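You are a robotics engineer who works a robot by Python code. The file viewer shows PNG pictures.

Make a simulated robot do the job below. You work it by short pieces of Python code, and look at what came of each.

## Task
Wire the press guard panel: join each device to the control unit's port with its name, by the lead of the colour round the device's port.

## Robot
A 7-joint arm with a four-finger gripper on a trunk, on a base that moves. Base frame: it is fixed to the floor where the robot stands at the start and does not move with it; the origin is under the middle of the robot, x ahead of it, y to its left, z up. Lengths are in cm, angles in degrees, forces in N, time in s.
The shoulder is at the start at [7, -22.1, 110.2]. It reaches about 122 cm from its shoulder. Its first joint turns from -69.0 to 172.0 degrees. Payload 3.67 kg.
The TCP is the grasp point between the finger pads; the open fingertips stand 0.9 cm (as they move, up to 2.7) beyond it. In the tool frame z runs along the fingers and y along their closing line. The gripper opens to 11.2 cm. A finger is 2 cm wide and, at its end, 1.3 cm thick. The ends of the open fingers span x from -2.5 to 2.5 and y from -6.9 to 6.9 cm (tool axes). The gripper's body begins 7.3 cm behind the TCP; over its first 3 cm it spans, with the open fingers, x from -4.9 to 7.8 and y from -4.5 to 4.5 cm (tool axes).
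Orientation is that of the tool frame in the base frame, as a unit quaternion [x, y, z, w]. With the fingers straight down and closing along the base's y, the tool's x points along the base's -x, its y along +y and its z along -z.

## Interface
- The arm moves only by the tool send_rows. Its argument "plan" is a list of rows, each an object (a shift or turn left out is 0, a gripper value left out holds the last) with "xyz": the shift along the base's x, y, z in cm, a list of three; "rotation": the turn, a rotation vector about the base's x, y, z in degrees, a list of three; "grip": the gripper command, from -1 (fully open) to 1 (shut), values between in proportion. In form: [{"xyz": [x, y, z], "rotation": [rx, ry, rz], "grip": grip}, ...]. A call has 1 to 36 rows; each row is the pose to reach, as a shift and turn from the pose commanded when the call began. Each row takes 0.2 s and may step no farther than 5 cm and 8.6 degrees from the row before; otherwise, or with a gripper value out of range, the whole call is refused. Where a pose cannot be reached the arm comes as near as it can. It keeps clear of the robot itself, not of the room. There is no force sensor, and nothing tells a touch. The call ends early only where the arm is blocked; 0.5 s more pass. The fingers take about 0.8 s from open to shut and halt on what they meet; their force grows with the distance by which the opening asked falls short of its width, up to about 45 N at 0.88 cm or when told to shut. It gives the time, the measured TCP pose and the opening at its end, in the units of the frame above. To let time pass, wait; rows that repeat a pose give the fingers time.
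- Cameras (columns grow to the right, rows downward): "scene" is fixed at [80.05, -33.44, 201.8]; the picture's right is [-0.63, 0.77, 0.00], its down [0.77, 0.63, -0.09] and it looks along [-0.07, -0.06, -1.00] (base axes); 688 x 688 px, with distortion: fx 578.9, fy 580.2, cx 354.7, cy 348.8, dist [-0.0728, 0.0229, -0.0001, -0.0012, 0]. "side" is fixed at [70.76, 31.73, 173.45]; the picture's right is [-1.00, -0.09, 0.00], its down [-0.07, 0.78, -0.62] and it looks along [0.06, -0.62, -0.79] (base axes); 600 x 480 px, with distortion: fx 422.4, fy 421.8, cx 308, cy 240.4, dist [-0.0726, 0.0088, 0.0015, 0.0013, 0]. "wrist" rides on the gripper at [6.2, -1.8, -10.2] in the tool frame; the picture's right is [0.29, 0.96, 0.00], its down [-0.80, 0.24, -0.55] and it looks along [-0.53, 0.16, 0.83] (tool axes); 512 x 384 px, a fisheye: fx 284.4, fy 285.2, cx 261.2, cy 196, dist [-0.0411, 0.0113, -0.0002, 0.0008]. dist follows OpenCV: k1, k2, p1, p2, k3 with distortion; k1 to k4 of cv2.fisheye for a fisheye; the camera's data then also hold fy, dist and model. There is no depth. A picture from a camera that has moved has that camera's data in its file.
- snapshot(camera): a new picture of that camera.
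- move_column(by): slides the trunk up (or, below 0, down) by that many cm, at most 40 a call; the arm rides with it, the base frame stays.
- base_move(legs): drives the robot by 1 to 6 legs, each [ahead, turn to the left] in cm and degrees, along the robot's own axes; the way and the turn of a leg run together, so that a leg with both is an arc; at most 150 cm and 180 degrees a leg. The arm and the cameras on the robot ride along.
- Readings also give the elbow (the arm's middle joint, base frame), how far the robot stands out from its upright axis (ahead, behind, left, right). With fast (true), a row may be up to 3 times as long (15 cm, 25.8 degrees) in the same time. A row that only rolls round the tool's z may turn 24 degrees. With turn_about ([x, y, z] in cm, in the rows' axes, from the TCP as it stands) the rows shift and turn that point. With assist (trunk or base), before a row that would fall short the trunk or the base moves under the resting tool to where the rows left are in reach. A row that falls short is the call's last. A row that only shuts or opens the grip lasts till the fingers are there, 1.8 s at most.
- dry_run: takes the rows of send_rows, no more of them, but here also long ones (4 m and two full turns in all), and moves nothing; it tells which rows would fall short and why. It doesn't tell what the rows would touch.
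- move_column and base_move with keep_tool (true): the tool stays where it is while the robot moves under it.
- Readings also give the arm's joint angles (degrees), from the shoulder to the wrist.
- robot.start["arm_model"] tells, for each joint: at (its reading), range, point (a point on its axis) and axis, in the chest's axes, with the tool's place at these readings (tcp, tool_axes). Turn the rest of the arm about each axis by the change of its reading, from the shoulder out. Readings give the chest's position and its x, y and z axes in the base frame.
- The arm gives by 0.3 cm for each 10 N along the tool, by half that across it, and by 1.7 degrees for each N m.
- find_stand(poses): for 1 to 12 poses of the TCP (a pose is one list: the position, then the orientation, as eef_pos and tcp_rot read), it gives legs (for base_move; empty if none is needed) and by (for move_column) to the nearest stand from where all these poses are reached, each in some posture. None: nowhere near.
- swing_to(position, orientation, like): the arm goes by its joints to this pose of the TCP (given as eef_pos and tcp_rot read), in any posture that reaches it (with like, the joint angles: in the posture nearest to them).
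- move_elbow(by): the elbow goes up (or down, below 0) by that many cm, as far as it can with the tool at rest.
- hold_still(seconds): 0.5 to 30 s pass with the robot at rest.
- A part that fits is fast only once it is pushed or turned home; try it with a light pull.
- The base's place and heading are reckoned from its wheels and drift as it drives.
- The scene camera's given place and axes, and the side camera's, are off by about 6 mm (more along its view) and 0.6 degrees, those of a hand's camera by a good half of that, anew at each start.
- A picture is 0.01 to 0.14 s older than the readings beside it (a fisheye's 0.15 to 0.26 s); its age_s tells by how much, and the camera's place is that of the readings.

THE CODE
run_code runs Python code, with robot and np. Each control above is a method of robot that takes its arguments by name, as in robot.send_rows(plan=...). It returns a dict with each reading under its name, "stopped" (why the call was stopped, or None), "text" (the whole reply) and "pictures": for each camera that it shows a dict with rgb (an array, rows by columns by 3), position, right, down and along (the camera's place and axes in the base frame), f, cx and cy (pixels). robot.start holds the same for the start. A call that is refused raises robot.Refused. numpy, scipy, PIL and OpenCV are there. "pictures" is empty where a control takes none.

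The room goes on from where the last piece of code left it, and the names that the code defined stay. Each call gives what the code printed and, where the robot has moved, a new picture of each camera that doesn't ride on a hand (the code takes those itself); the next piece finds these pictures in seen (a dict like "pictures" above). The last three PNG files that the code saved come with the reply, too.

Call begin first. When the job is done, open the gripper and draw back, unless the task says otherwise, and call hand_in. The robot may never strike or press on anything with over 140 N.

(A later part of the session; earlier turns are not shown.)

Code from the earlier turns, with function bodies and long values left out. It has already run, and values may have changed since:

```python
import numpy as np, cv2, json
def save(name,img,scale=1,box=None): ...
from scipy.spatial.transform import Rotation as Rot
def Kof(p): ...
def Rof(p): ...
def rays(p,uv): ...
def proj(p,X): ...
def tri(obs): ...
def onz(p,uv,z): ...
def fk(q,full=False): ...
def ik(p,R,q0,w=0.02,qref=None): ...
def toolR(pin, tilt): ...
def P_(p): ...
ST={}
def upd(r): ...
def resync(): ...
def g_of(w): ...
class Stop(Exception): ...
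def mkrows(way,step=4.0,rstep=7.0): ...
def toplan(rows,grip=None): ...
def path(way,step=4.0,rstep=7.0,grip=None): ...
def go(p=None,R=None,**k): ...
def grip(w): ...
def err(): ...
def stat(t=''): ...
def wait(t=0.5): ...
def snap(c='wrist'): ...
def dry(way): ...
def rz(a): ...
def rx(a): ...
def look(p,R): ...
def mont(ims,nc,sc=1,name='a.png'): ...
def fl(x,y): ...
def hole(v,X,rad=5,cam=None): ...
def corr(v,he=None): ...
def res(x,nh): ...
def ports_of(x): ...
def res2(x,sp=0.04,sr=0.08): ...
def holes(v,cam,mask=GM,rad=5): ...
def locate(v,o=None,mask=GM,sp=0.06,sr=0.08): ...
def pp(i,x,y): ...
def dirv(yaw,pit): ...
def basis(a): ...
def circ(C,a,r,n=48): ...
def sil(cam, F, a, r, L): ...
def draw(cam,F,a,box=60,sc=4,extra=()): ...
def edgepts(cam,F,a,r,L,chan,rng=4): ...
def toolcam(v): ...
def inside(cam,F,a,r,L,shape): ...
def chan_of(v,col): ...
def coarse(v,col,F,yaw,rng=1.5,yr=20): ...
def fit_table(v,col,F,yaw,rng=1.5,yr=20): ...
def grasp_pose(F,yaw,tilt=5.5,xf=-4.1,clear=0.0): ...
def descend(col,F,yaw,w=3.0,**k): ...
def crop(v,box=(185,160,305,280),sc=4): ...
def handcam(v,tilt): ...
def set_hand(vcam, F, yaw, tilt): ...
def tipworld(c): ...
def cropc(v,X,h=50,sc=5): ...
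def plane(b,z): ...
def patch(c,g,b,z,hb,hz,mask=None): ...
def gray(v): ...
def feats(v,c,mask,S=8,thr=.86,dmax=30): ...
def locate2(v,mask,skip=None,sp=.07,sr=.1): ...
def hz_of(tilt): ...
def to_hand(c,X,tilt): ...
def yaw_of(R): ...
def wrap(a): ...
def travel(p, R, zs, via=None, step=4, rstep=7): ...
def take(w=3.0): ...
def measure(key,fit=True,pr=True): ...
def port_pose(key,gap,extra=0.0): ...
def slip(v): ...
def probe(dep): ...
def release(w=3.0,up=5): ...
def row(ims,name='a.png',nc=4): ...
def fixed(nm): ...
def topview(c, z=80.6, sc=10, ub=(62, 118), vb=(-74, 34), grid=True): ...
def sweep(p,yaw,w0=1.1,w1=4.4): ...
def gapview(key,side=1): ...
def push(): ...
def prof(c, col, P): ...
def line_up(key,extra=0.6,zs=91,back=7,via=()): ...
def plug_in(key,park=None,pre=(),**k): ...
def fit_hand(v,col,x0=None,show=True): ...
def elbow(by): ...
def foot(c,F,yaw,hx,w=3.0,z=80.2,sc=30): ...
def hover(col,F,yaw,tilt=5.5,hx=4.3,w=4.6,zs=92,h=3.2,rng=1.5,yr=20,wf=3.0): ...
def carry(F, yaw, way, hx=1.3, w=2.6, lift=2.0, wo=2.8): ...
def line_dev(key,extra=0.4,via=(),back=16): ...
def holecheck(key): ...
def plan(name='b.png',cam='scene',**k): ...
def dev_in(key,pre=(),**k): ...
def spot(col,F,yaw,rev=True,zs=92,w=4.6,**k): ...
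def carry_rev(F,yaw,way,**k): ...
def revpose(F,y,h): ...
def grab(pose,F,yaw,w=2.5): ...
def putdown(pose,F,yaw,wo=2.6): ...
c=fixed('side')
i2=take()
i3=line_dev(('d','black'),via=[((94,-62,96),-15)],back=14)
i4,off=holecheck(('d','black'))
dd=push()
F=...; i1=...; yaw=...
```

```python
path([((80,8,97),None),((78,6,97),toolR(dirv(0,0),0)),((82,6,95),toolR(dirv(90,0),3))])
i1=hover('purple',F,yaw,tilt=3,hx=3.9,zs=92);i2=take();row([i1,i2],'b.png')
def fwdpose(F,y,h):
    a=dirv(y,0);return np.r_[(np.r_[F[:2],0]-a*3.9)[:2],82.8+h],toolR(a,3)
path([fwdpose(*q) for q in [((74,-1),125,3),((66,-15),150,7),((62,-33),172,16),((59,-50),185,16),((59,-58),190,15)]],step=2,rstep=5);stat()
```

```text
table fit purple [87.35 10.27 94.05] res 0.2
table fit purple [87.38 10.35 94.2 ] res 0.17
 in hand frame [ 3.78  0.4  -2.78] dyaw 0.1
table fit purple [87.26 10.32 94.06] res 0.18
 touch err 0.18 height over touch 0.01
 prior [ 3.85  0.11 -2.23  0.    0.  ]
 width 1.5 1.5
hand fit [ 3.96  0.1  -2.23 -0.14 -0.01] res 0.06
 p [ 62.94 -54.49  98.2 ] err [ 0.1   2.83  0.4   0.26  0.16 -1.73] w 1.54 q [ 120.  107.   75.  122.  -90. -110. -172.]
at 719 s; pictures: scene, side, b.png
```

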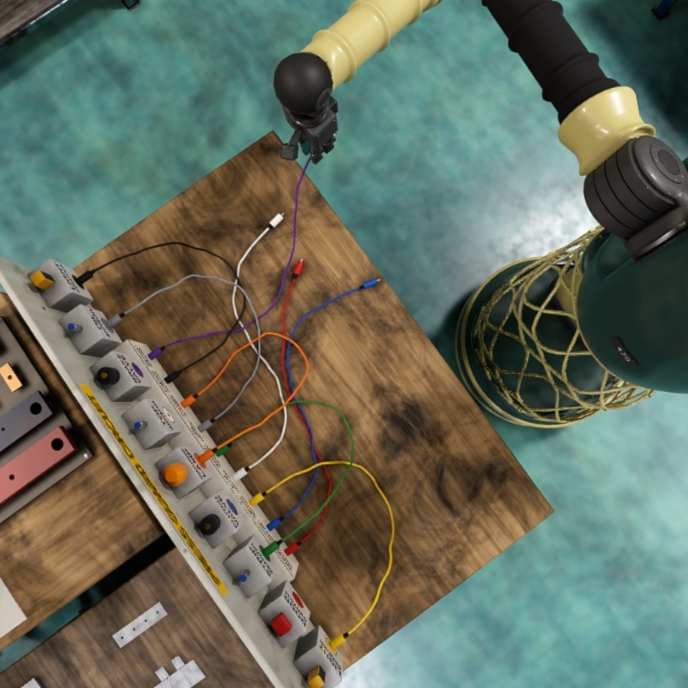

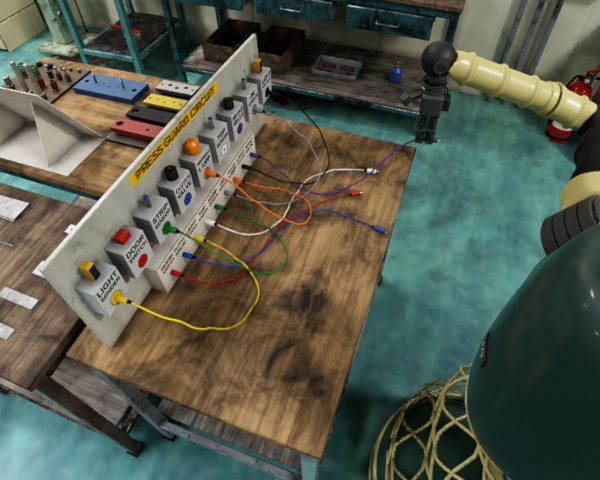

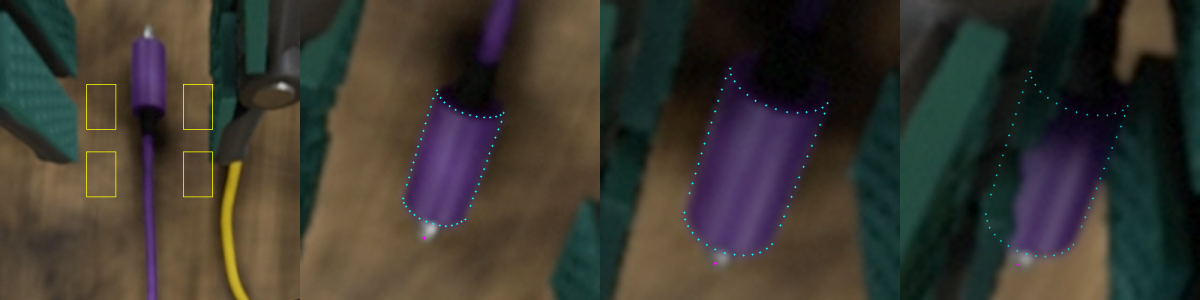

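```python
print(ST['r']['text'])
resync();go(ST['cp']+[3,2,2],rz(-20)@ST['cR'],step=2,rstep=5);wait();stat()
def sync_avg(n=4):
    # re-sync in free air from several small moves
    E=[]
    for i in range(n):
        go(ST['cp']+[0,0,.6*(-1)**i]);wait();E.append(err())
    e=np.mean(E,0);ST['cp']=ST['cp']+e[:3];ST['cR']=Rot.from_rotvec(np.radians(e[3:])).as_matrix()@ST['cR'];print('sync',e)
sync_avg()
```

```text
t: 719.1
eef_pos: [47.05, -68.68, 98.2]
tcp_rot: [0.998, -0.056, -0.027, -0.004]
grip_width: 1.54
joint angles: [120.3, 107.2, 74.8, 122.1, -89.6, -109.5, -172.1]
elbow: [1.93, -65.51, 107.33]
out of reach, approached as far as the arm can: row 2 (row 2: joint 7 at its end (1 is at the shoulder); short by 0.8 cm and 1.0 degrees)
joints allow a turn about the tool's z of: [340.0, 0.0]
trunk travel left (down, up): [-58.9, 25.1]
robot x, y, heading: [23.53, 4.23, -14.7]
stands out: [50.2, 28.0, 30.0, 81.1]
chest position: [23.43, 3.47, 113.93]
chest axes: [[0.9673, -0.2537, -0.0001], [0.2537, 0.9673, 0.0055], [-0.0013, -0.0053, 1.0]]
 p [ 65.95 -52.31 100.2 ] err [ 0.01  0.19  0.   -0.29 -0.11  0.19] w 1.54 q [ 121.  103.   75.  120.  -87. -109. -149.]
sync [ 0.02  0.21  0.05 -0.38 -0.09  0.22]
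at 726 s; pictures: scene, side
```

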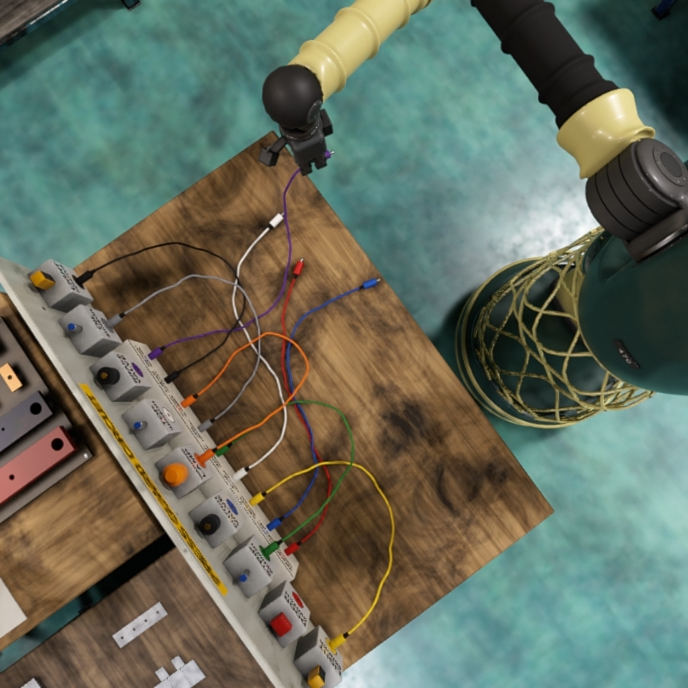

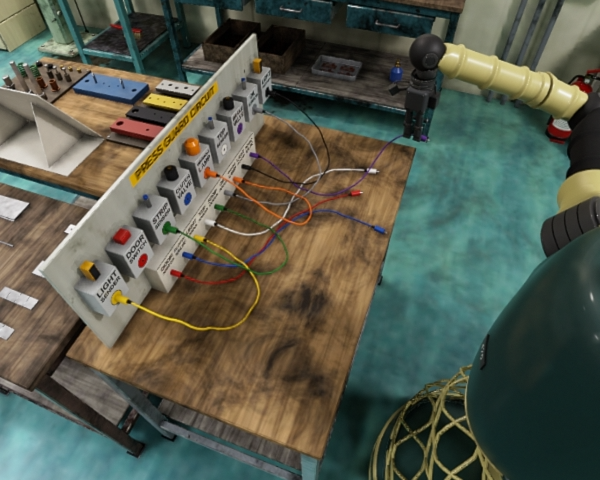

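```python
def path(way,step=4.0,rstep=7.0,grip=None):
    rows=mkrows(way,step,rstep)
    while rows:
        n=min(36,len(rows))
        while n>1 and max(np.degrees(Rot.from_matrix(R@ST['cR'].T).magnitude()) for p,R in rows[:n])>170:n-=1
        ch,rows=rows[:n],rows[n:]
        r=upd(robot.send_rows(plan=toplan(ch,grip)))
        if r['stopped'] or 'out of reach' in r['text']:
            print('STOPPED',r['text']);resync();raise Stop(r['stopped'])
        ST['cp'],ST['cR']=ch[-1][0].copy(),ch[-1][1].copy()
    return r
dev_in(('d','purple'),via=[((71,-42,107),115),((81,-35,107),60)],back=15)
path([((84,-20,108),toolR(dirv(0,0),3)),((84,20,108),toolR(dirv(30,0),3))]);c=plan(sc=14,vb=(-72,18))
```

```text
hand fit [ 3.95  0.1  -2.23 -0.46 -0.06] res 0.04
  n 24 res 0.06 tip [-2.38 -0.28 -0.1 ] axis [-0.7  0.3] err [ 0.07 -0.25 -0.07 -0.03  0.04 -0.57] w 1.52
  slip (np.float64(0.08000000000000074), np.float64(0.8591520064419993))
  n 34 res 0.07 tip [-1.08 -0.02  0.02] axis [-0.7  0.3] err [-0.01 -0.29 -0.11 -0.14  0.03 -0.58] w 1.52
  n 34 res 0.07 tip [-1.09 -0.03  0.02] axis [-0.7  0.3] err [-0.06 -0.26 -0.08 -0.14  0.03 -0.58] w 1.52
  n 33 res 0.06 tip [-1.   -0.03 -0.07] axis [-0.7  0.3] err [ 0.12 -0.22 -0.21 -0.03  0.04 -0.57] w 1.52
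 hole off px [0.05 0.03]
  cmd 0.50 depth 0.31 slip -0.02(0.98) lat [-0.06 -0.03] err [-0.14 -0.09 -0.26  0.15  0.42 -0.44] w 1.49 n 34
  cmd 1.15 depth 0.83 slip -0.02(0.98) lat [-0.06 -0.03] err [-0.22 -0.22 -0.14  0.02  0.52 -0.33] w 1.49 n 33
  cmd 1.32 depth 0.99 slip -0.02(0.98) lat [-0.05 -0.02] err [-0.27 -0.2  -0.16 -0.09  0.5  -0.45] w 1.49 n 30
  cmd 1.45 depth 0.99 slip -0.02(0.98) lat [-0.05 -0.02] err [-0.4  -0.2  -0.15  0.01  0.63 -0.57] w 1.49 n 30
  HOME
at 751 s; pictures: scene, side, a.png, b.png
```

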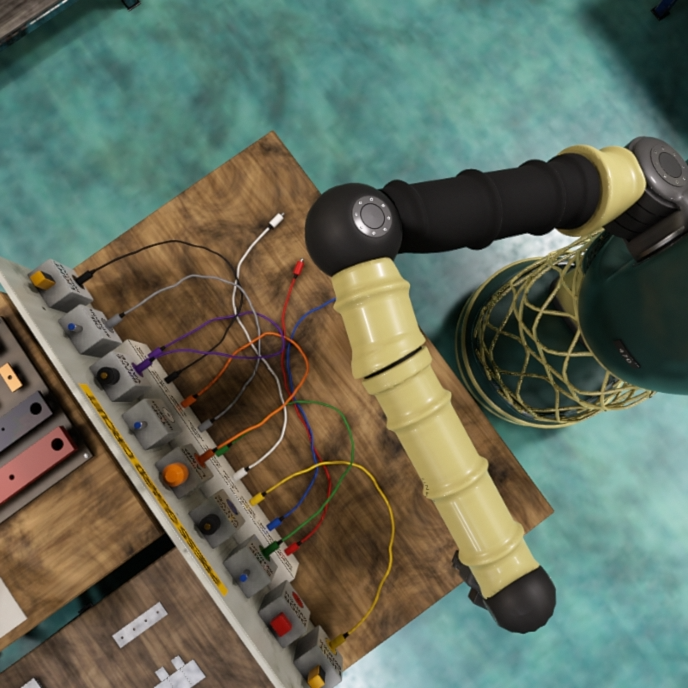

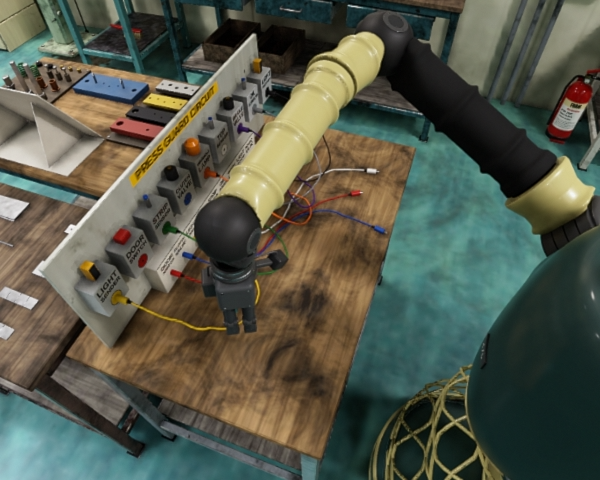

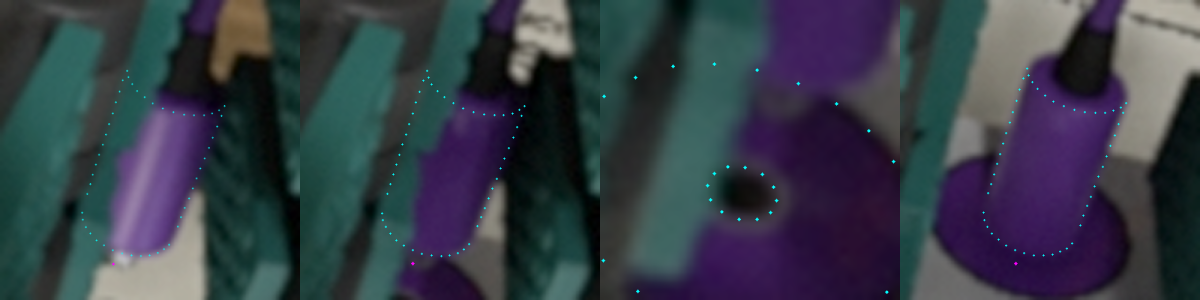

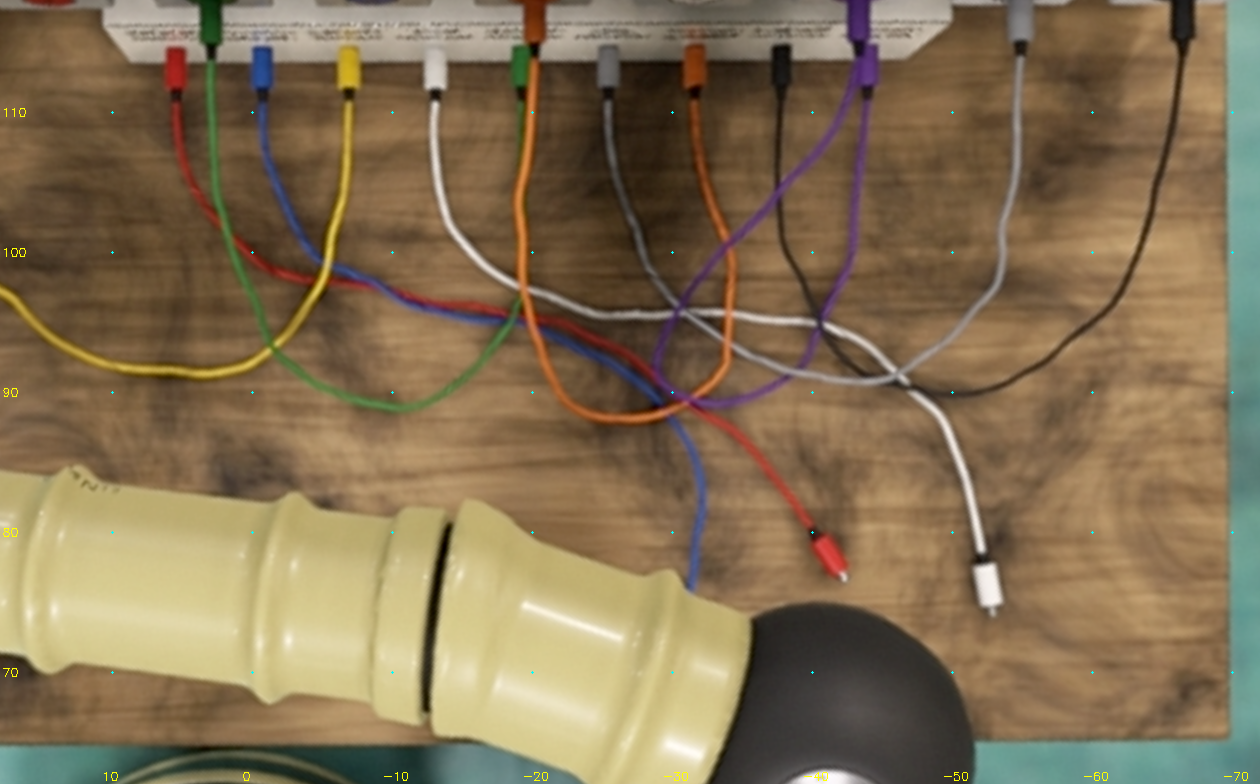

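```python
go((78,-10,102),toolR(dirv(90,0),3));sync_avg(6)
c=fixed('side');Xb=onz(c,[(386,232),(376,228)],80.62);d=Xb[0]-Xb[1];print(Xb,np.degrees(np.arctan2(d[1],d[0])))
i1=hover('blue',Xb[0],np.degrees(np.arctan2(d[1],d[0]))%360,tilt=3,hx=3.9,zs=94);stat();save('a.png',i1)
```

```text
sync [ 0.02 -0.13 -0.04  0.13  0.13 -0.46]
[[ 65.97 -29.24  80.62]
 [ 68.99 -29.71  80.62]] 171.1796279122344
table fit blue [ 66.59 -29.42 167.65] res 0.31
 p [ 69.86 -29.89  85.97] err [ 0.04 -0.05 -0.03  0.18  0.28  0.09] w 4.67 q [ 103.   85.   68.  134.  -92.  -84. -122.]
at 765 s; pictures: scene, side, a.png
```

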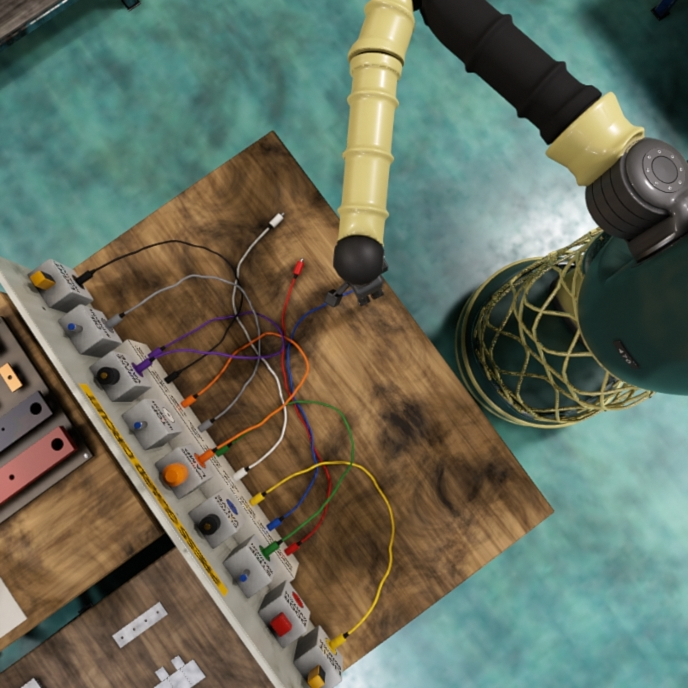

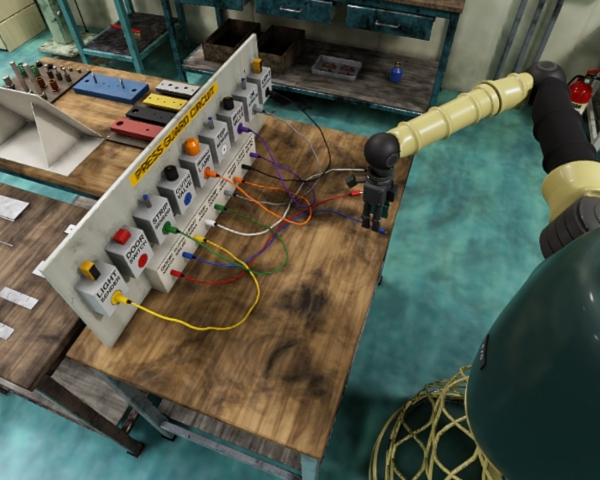

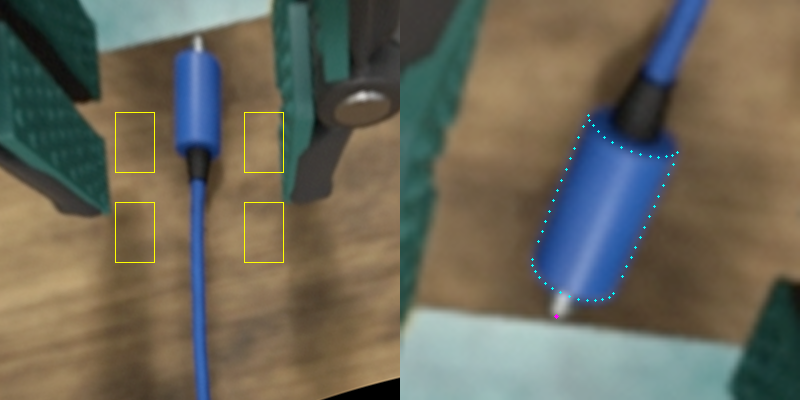

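```python
i2=take();row([i2],'b.png')
way=[fwdpose(*q) for q in [((65,-15),160,4),((64,0),150,6),((62,15),140,10)]]
t=robot.dry_run(plan=toplan(mkrows(way,4,10)))['text'];print(t)
if 'every row' in t:path(way,step=2,rstep=5);stat()
```

```text
table fit blue [ 66.65 -29.41 167.45] res 0.26
 in hand frame [ 3.89  0.37 -2.75] dyaw -0.2
table fit blue [ 66.58 -29.42 167.37] res 0.28
 touch err 0.17 height over touch 0.0
 prior [ 3.93  0.13 -2.23  0.    0.  ]
 width 1.5 1.5
hand fit [ 3.96  0.06 -2.23 -1.74 -0.03] res 0.15
every row is in reach
 p [64.94 12.55 92.83] err [-0.05  0.06  0.03  0.08 -0.17  0.18] w 1.5 q [ 99.  30.  83. 136. -85. -80. -35.]
at 777 s; pictures: scene, side, b.png
```

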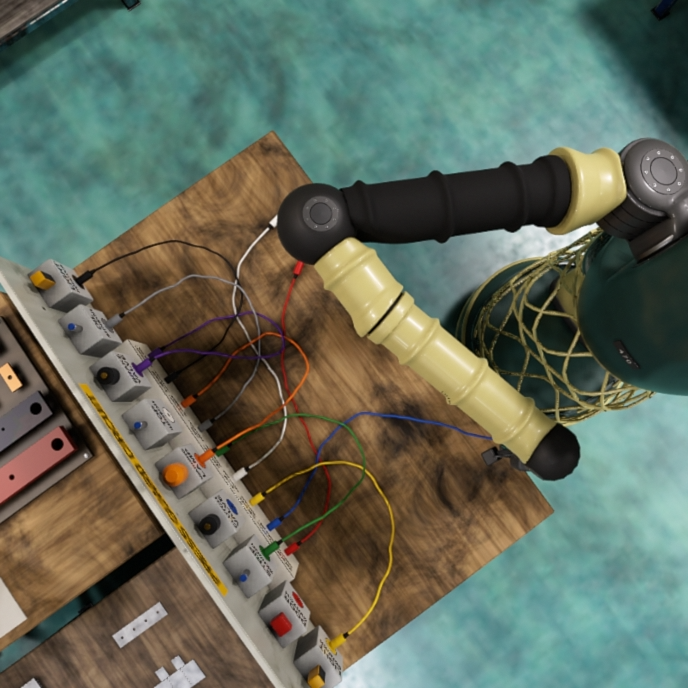

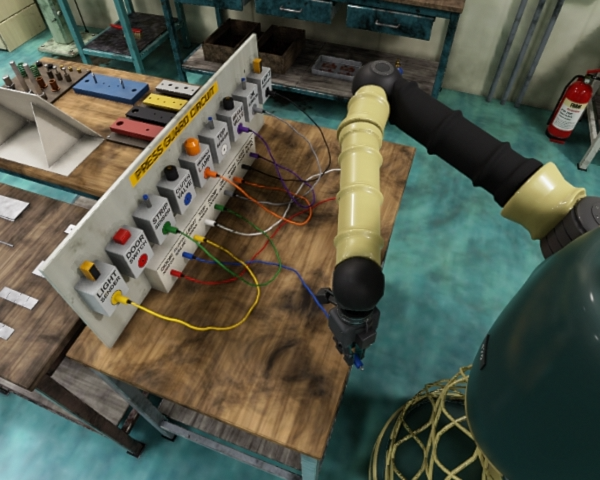

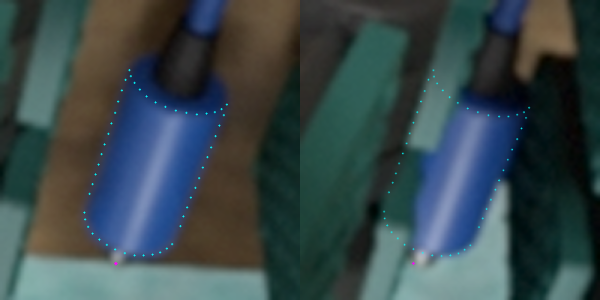

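```python
dev_in(('d','blue'),via=[((71,6,103),100),((81,-4,106),50)],back=15)
path([((80,-15,108),toolR(dirv(10,0),0)),((76,-40,102),toolR(dirv(35,0),0))])
F,yaw,i1=spot('red',(77,-42),215,zs=98);stat();save('b.png',i1)
```

```text
hand fit [ 3.95  0.12 -2.23 -0.02 -0.07] res 0.06
  n 36 res 0.08 tip [-2.49 -0.09 -0.  ] axis [0.  0.4] err [ 0.05  0.01 -0.03 -0.25 -0.1  -0.07] w 1.49
  slip (np.float64(0.10000000000000075), np.float64(0.8866910267810075))
  n 51 res 0.08 tip [-1.01 -0.    0.02] axis [0.  0.4] err [-0.08  0.06 -0.06 -0.25 -0.1  -0.07] w 1.49
  n 49 res 0.09 tip [-1.04 -0.03 -0.07] axis [-0.   0.4] err [-0.06 -0.13 -0.12 -0.25 -0.1  -0.07] w 1.49
  n 49 res 0.1 tip [-1.04 -0.03 -0.07] axis [-0.   0.4] err [-0.08 -0.11 -0.15 -0.25 -0.1  -0.07] w 1.49
 hole off px [ 0.14 -0.09]
  cmd 0.50 depth 0.35 slip -0.02(0.98) lat [-0.03 -0.06] err [-0.19  0.08 -0.01 -0.18  0.26  0.04] w 1.49 n 44
  cmd 1.15 depth 0.87 slip -0.02(0.98) lat [-0.03 -0.06] err [-0.36 -0.03 -0.09 -0.18  0.26  0.04] w 1.49 n 40
  cmd 1.28 depth 0.98 slip -0.02(0.98) lat [-0.02 -0.05] err [-0.19  0.06 -0.12 -0.23  0.6   0.04] w 1.49 n 34
  cmd 1.41 depth 0.97 slip -0.04(0.98) lat [-0.02 -0.05] err [-0.3   0.09 -0.11 -0.21  0.49 -0.07] w 1.46 n 34
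  cmd 1.54 depth 0.97 slip -0.04(0.98) lat [-0.01 -0.05] err [-0.42  0.08 -0.1  -0.24  0.71 -0.07] w 1.46 n 33
  HOME
table fit red [ 77.15 -41.86 213.68] res 0.41
 p [ 77.98 -41.34  86.07] err [-0.16 -0.15 -0.   -0.1  -0.05  0.09] w 4.65 q [111.  86.  61. 119. -92. -82.  -2.]
at 805 s; pictures: scene, side, a.png, b.png
```

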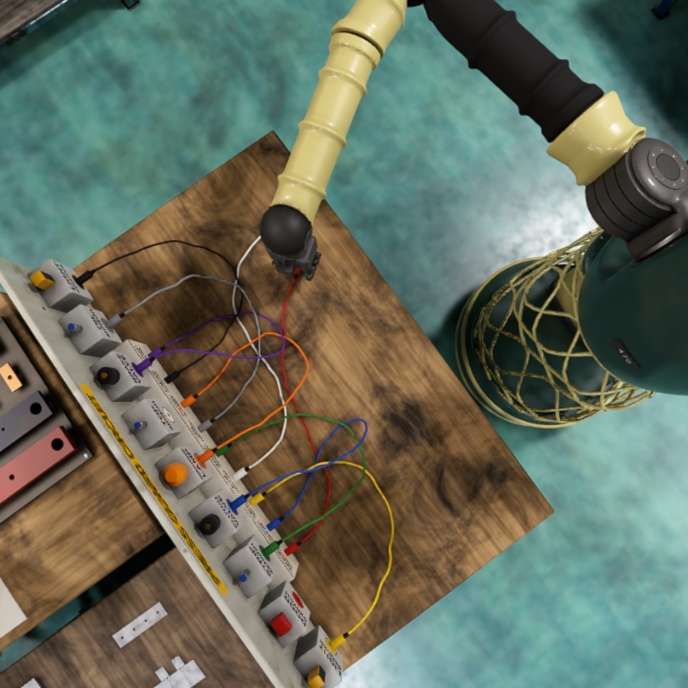

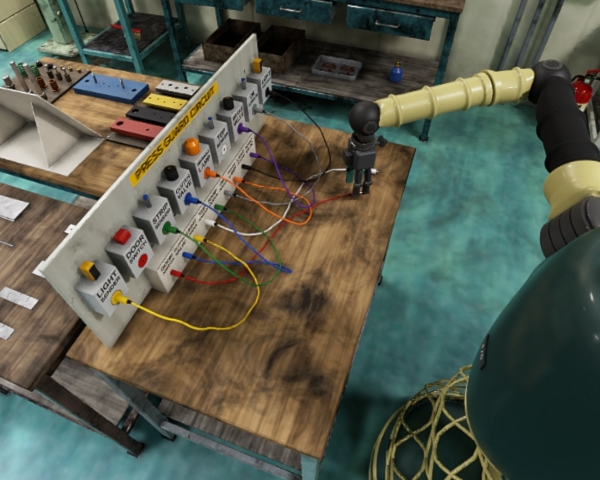

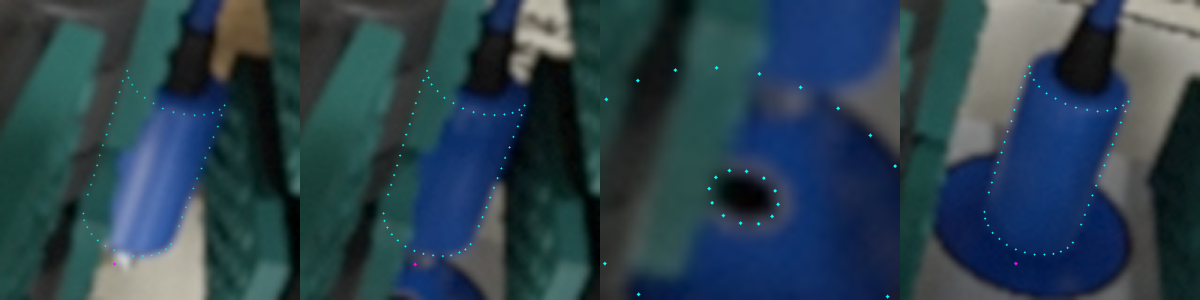

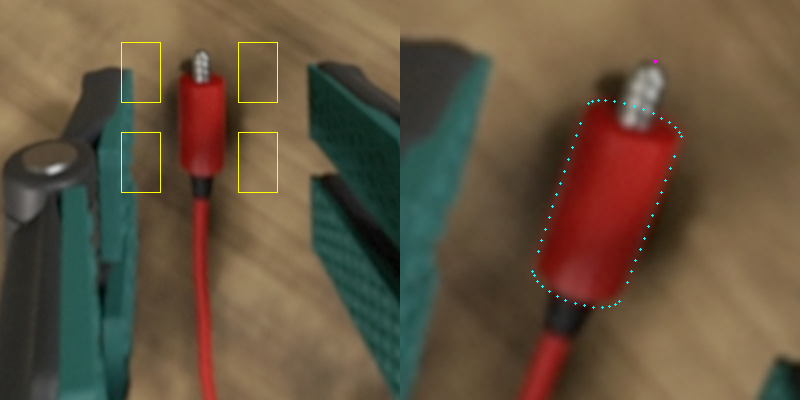

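```python
wayR=[((69,-30),200,3),((66,-15),185,4),((64,2),170,5),((61,18),160,6),((62,30),150,6),((71,22),145,2)]
rows=mkrows([revpose(*q) for q in wayR],5,12);t=robot.dry_run(plan=toplan(rows))['text'];print(t)
if 'every row' in t:
    grab(revpose,F,yaw);path([revpose(*q) for q in wayR],step=2,rstep=5);stat();putdown(revpose,(71,22),145)
    path([(ST['cp']*[1,1,0]+[0,0,96],None),((74,24,98),toolR(dirv(55,0),0))])
    c=plan(cam='side',sc=16,ub=(62,112),vb=(-20,34))
```

```text
every row is in reach
 width 1.51
 p [72.   21.15 84.73] err [-0.06  0.08 -0.06 -0.02 -0.11  0.41] w 1.48 q [100.  17.  72. 122. -90. -72. 138.]
at 826 s; pictures: scene, side, b.png
```

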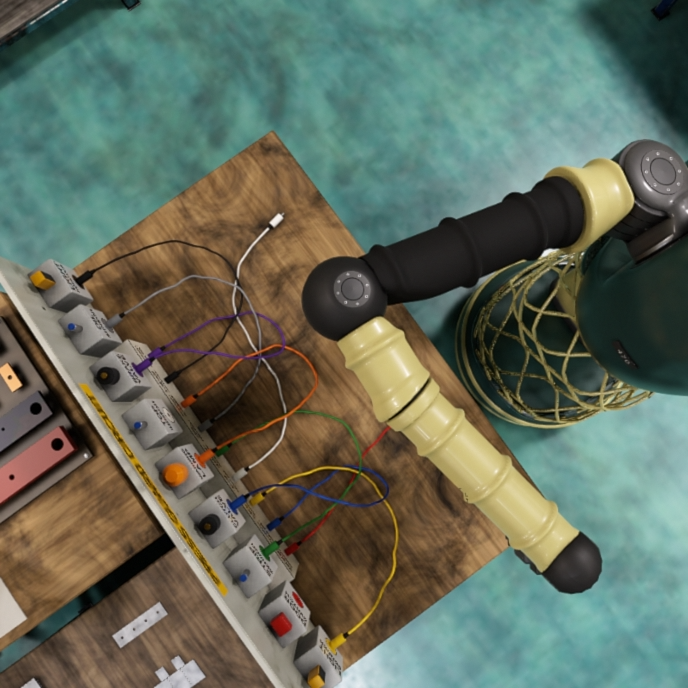

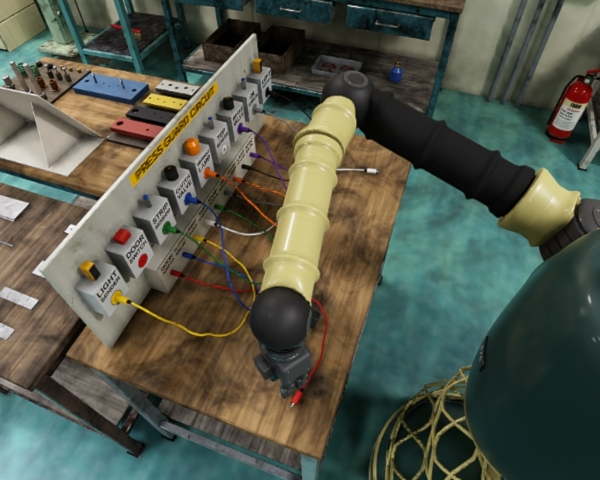

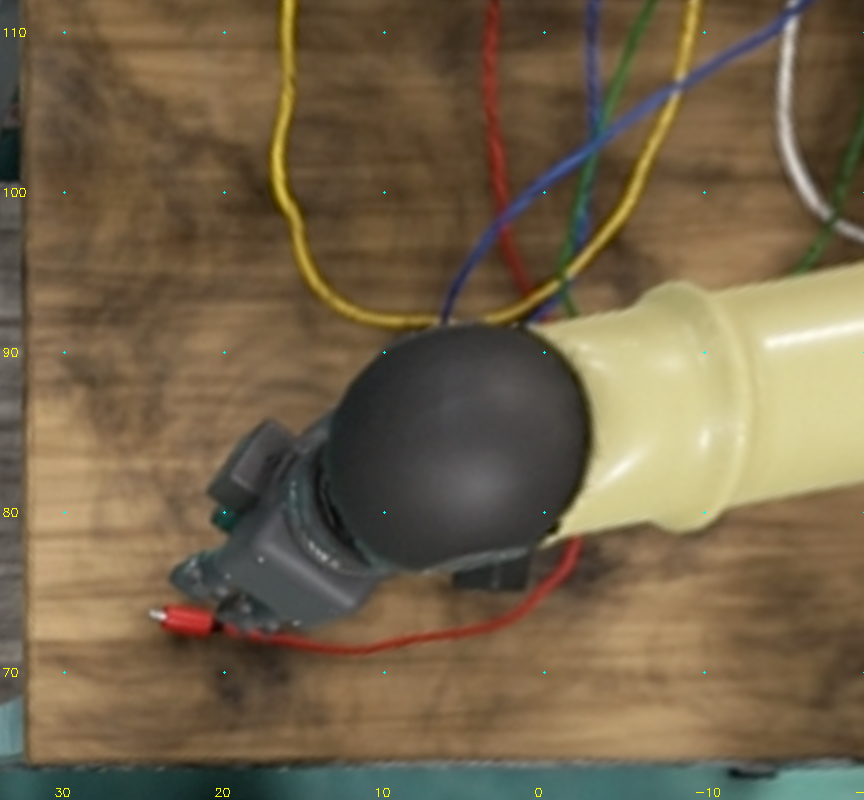

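```python
i1=hover('red',(73.6,23.6),79,tilt=3,hx=3.9,zs=94);i2=take();row([i1,i2],'b.png')
dev_in(('d','red'),via=[((75,18,99),65),((84,14,105),30)],back=15)
path([((80,-5,109),toolR(dirv(10,0),0)),((74,-50,102),toolR(dirv(7,0),0))])
F,yaw,i1=spot('white',(74.7,-52.7),187,zs=98);stat();save('c.png',i1)
```

```text
table fit red [73.41 23.7  79.91] res 0.25
table fit red [73.38 23.76 79.89] res 0.2
 in hand frame [ 3.86  0.28 -2.79] dyaw -0.0
table fit red [73.47 23.8  80.1 ] res 0.18
 touch err 0.29 height over touch 0.12
 prior [ 3.92  0.13 -2.23  0.    0.  ]
 width 1.46 1.46
hand fit [ 3.96  0.11 -2.23 -0.11  0.  ] res 0.07
hand fit [ 3.98  0.12 -2.23 -0.22  0.07] res 0.13
  n 34 res 0.06 tip [-2.46 -0.02 -0.13] axis [-0.   0.5] err [ 0.09  0.   -0.13 -0.13 -0.2   0.15] w 1.46
  slip (np.float64(-0.05999999999999939), np.float64(0.9861144812016914))
  n 32 res 0.06 tip [-1.1  -0.03  0.08] axis [-0.   0.6] err [-0.1   0.11 -0.07 -0.13 -0.2   0.15] w 1.46
  n 32 res 0.06 tip [-1.07 -0.05  0.04] axis [-0.   0.6] err [-0.19 -0.01 -0.2  -0.13 -0.2   0.15] w 1.46
  n 34 res 0.08 tip [-0.95 -0.02 -0.02] axis [-0.   0.6] err [-0.04  0.08 -0.11 -0.13 -0.2   0.15] w 1.46
 hole off px [-0.04 -0.15]
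  cmd 0.50 depth 0.31 slip 0.00(1.00) lat [-0.03 -0.03] err [-0.16  0.15 -0.1  -0.17  0.14  0.15] w 1.46 n 32
  cmd 1.15 depth 0.85 slip 0.00(1.00) lat [-0.03 -0.03] err [-0.24  0.13 -0.04 -0.21  0.37  0.15] w 1.46 n 31
  cmd 1.30 depth 0.97 slip 0.00(1.00) lat [-0.03 -0.02] err [-0.26 -0.01 -0.01 -0.21  0.37  0.15] w 1.46 n 31
  cmd 1.43 depth 1.01 slip 0.00(1.00) lat [-0.03 -0.03] err [-0.35 -0.03 -0.08 -0.2   0.37  0.03] w 1.46 n 32
  cmd 1.56 depth 1.02 slip 0.00(1.00) lat [-0.03 -0.04] err [-0.48 -0.03 -0.07 -0.11  0.5   0.15] w 1.46 n 28
  HOME
table fit white [ 74.68 -53.01 190.12] res 0.32
 p [ 76.   -52.45  85.9 ] err [-0.09  0.08 -0.17 -0.09 -0.13  0.13] w 4.63 q [109.  93.  66. 112. -93. -86.  12.]
at 865 s; pictures: scene, side, b.png, a.png, c.png
```

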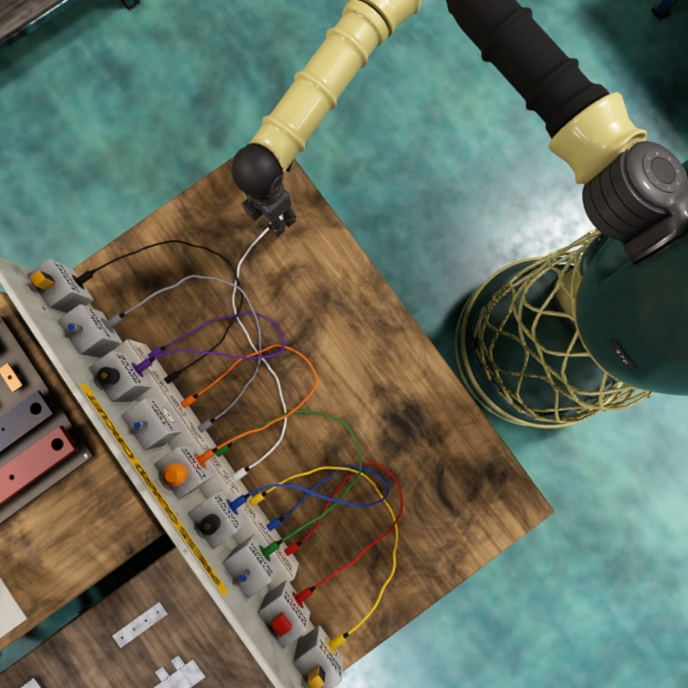

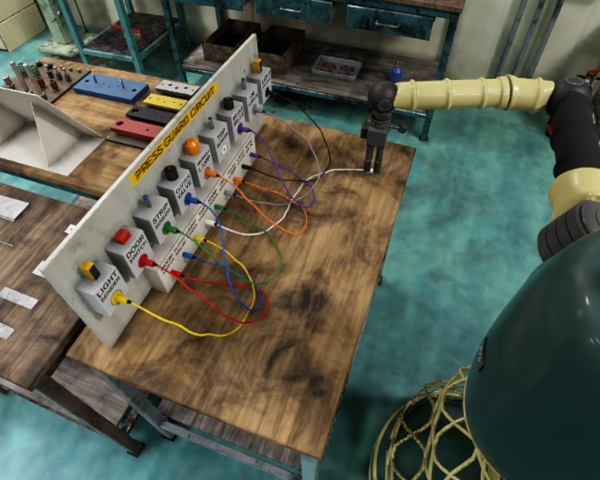

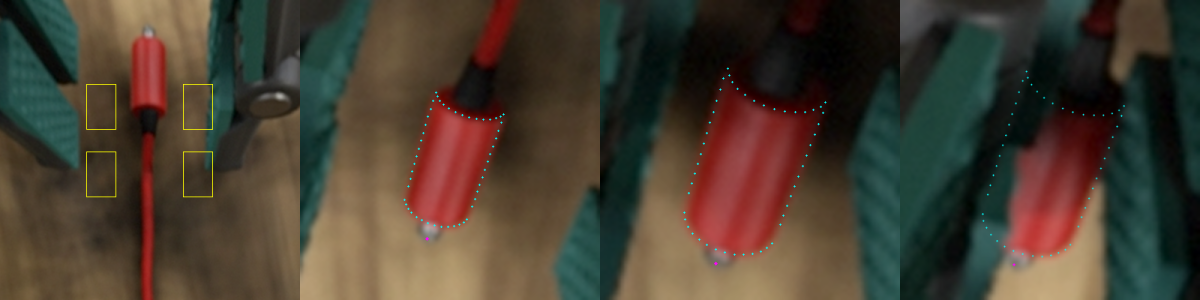

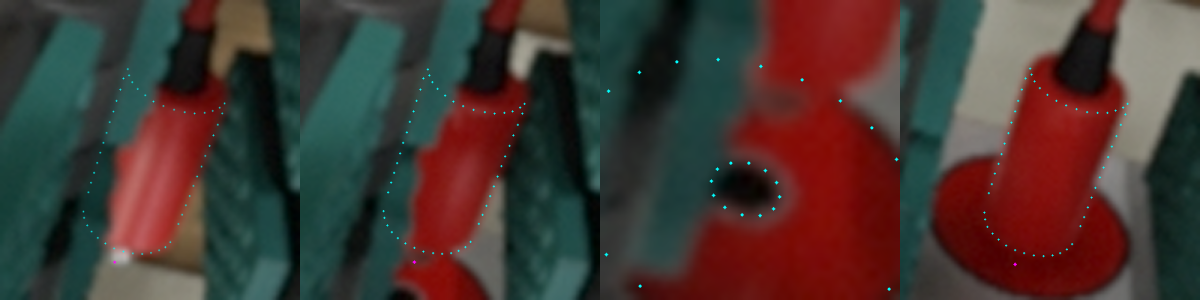

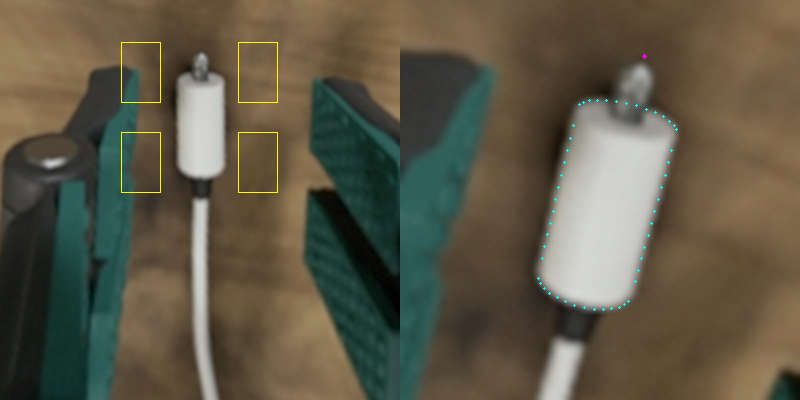

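```python
wayW=[((67,-40),195,3),((65,-22),185,4),((64,-3),175,5),((62,12),162,5),((65,-5),190,7),((66,-25),225,7),((70,-42),255,5),((76,-48),275,2)]
rows=mkrows([revpose(*q) for q in wayW],7,20);t=robot.dry_run(plan=toplan(rows))['text'];print(t)
if 'every row' in t:
    grab(revpose,F,yaw);path([revpose(*q) for q in wayW],step=2,rstep=5);stat();putdown(revpose,(76,-48),275)
    path([(ST['cp']*[1,1,0]+[0,0,98],None),((72,-62,102),toolR(dirv(0,0),0))])
    c=plan(cam='scene',sc=14,ub=(62,116),vb=(-62,14))
```

```text
would fall short: row 7, 8, 9 (row 7: joint 4 at its end (1 is at the shoulder); short by 2.0 cm and 1.0 degrees; another posture of the arm reaches the last pose; with assist the robot looks for a place from which the rows are in reach)
at 865 s; pictures: scene, side
```

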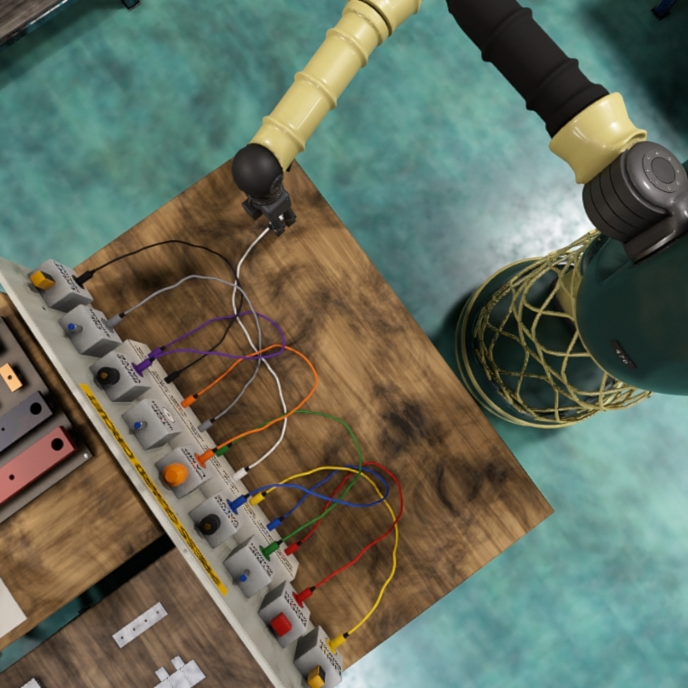

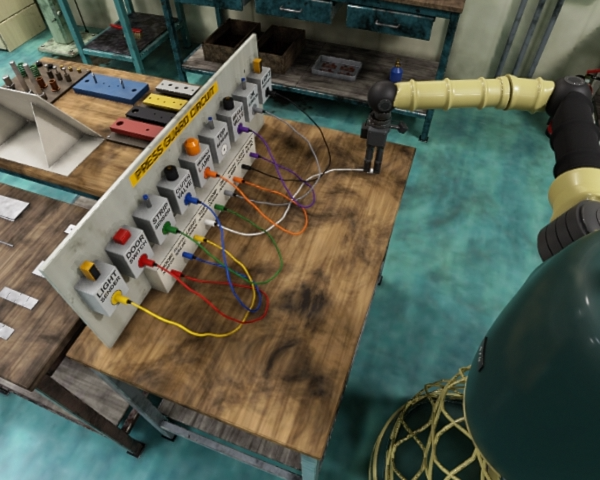

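```python
wayW=[((68,-40),195,3),((68.5,-22),185,4),((68,-5),175,5),((63,14),162,5),((69,-3),190,7),((69.5,-22),225,7),((70,-42),255,5),((76,-48),275,2)]
rows=mkrows([revpose(*q) for q in wayW],7,20);t=robot.dry_run(plan=toplan(rows))['text'];print(t)
if 'every row' in t:
    grab(revpose,F,yaw);path([revpose(*q) for q in wayW],step=2,rstep=5);stat();putdown(revpose,(76,-48),275)
    path([(ST['cp']*[1,1,0]+[0,0,98],None),((72,-62,102),toolR(dirv(0,0),0))])
    c=plan(cam='scene',sc=14,ub=(62,116),vb=(-62,14))
```

```text
every row is in reach
 width 1.46
 p [ 76.09 -46.64  84.75] err [ 0.06 -0.05 -0.04  0.09 -0.07  0.21] w 1.51 q [106.  91.  66. 117. -94. -83. -69.]
at 893 s; pictures: scene, side, b.png
```

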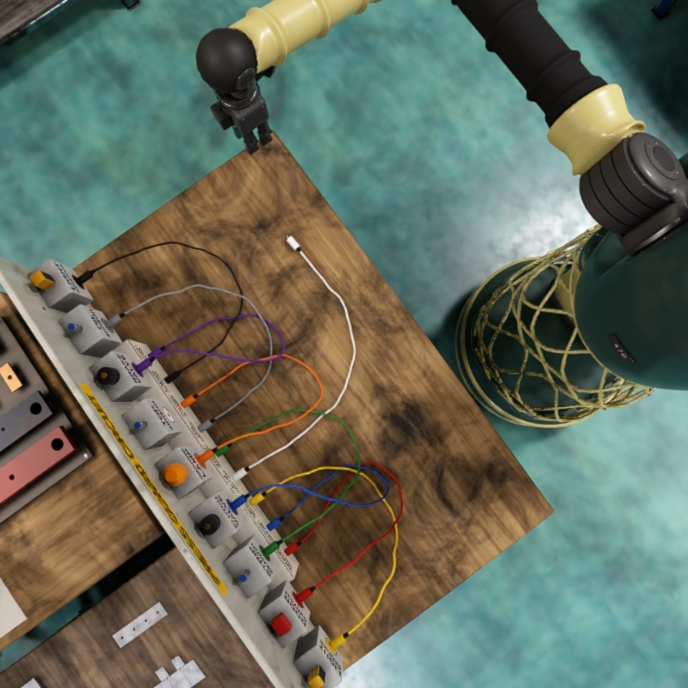

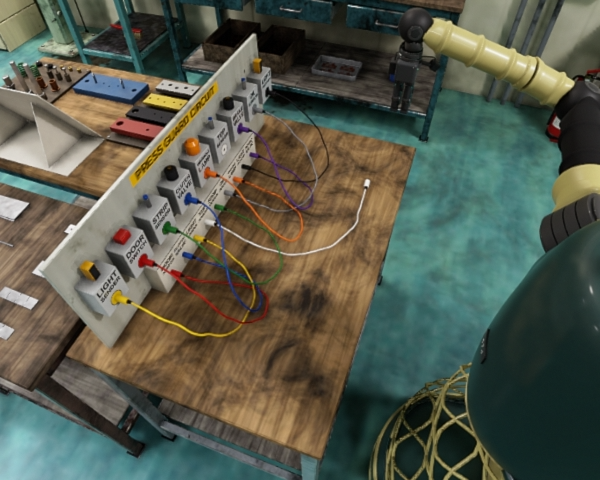

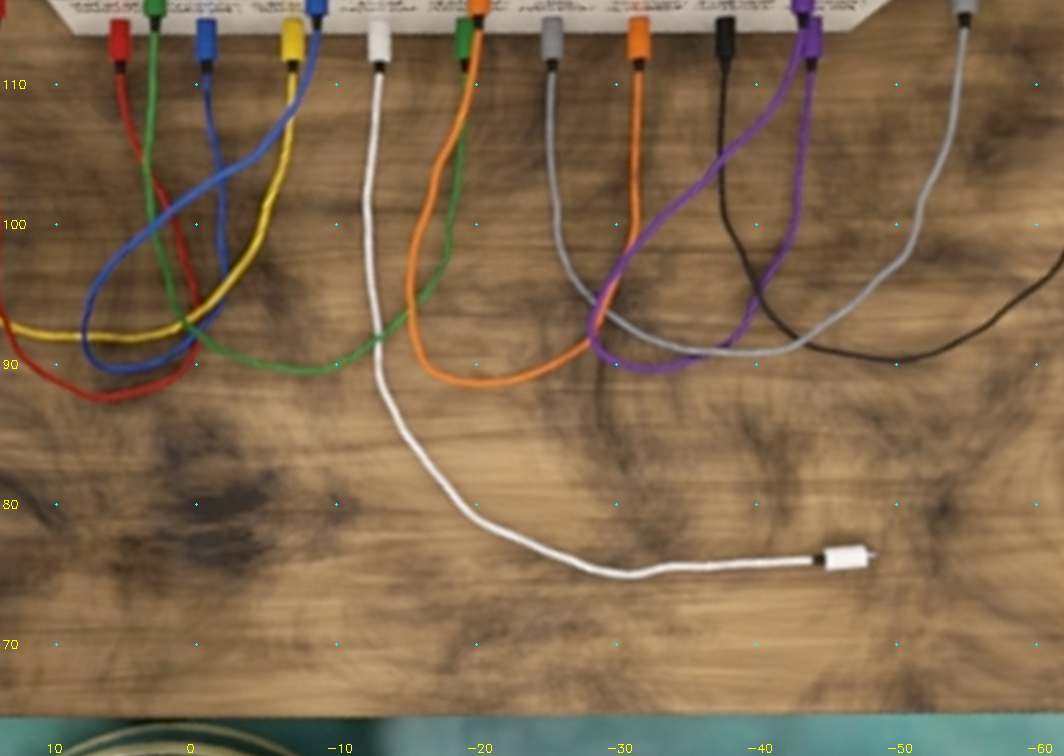

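```python
i1=hover('white',(76.3,-47.8),-86,tilt=3,hx=3.9,zs=96);i2=take();row([i1,i2],'b.png')
dev_in(('d','white'),via=[((77,-40,98),-65),((84,-33,105),-30)],back=15)
path([((80,-40,110),toolR(dirv(0,0),0)),((70,-60,112),None)])
```

```text
table fit white [ 76.38 -47.92 -85.63] res 0.32
table fit white [ 76.26 -47.94 -85.53] res 0.3
 in hand frame [ 3.93 -0.02 -2.83] dyaw 0.1
table fit white [ 76.18 -47.8  -85.34] res 0.28
 touch err 0.13 height over touch -0.04
 prior [ 3.85  0.17 -2.23  0.    0.  ]
 width 1.49 1.49
hand fit [ 3.85  0.15 -2.23 -0.94 -0.23] res 0.26
hand fit [ 3.84  0.1  -2.23 -1.59 -0.18] res 0.16
  n 39 res 0.08 tip [-2.49  0.03  0.02] axis [-0.4  0.4] err [-0.1   0.02 -0.03 -0.29 -0.1   0.25] w 1.56
  slip (np.float64(0.0400000000000007), np.float64(0.9555053388029515))
  n 47 res 0.07 tip [-0.99 -0.05  0.02] axis [-0.4  0.4] err [ 0.15  0.02 -0.05 -0.4  -0.12  0.25] w 1.56
  n 47 res 0.09 tip [-0.96 -0.1  -0.05] axis [-0.4  0.4] err [ 0.11  0.05 -0.11 -0.29 -0.1   0.25] w 1.56
  n 46 res 0.08 tip [-0.95 -0.11 -0.05] axis [-0.4  0.4] err [ 0.13  0.02 -0.11 -0.29 -0.1   0.25] w 1.56
 hole off px [0.27 0.05]
  cmd 0.50 depth 0.34 slip 0.00(1.00) lat [-0.04 -0.03] err [-0.08 -0.03  0.09 -0.32  0.13  0.25] w 1.48 n 44
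  cmd 1.15 depth 0.83 slip 0.00(1.00) lat [-0.01 -0.01] err [-0.22  0.02 -0.06 -0.33  0.24  0.14] w 1.48 n 37
  cmd 1.32 depth 0.95 slip -0.02(1.00) lat [-0.02 -0.02] err [-0.19 -0.09  0.03 -0.33  0.24  0.14] w 1.48 n 35
  cmd 1.45 depth 1.02 slip -0.02(1.00) lat [-0.02 -0.01] err [-0.24  0.06 -0.   -0.35  0.35  0.14] w 1.48 n 34
  cmd 1.58 depth 1.04 slip 0.00(1.00) lat [-0.03 -0.03] err [-0.36  0.05  0.01 -0.27  0.6   0.25] w 1.48 n 33
  HOME
at 932 s; pictures: scene, side, b.png, a.png
```

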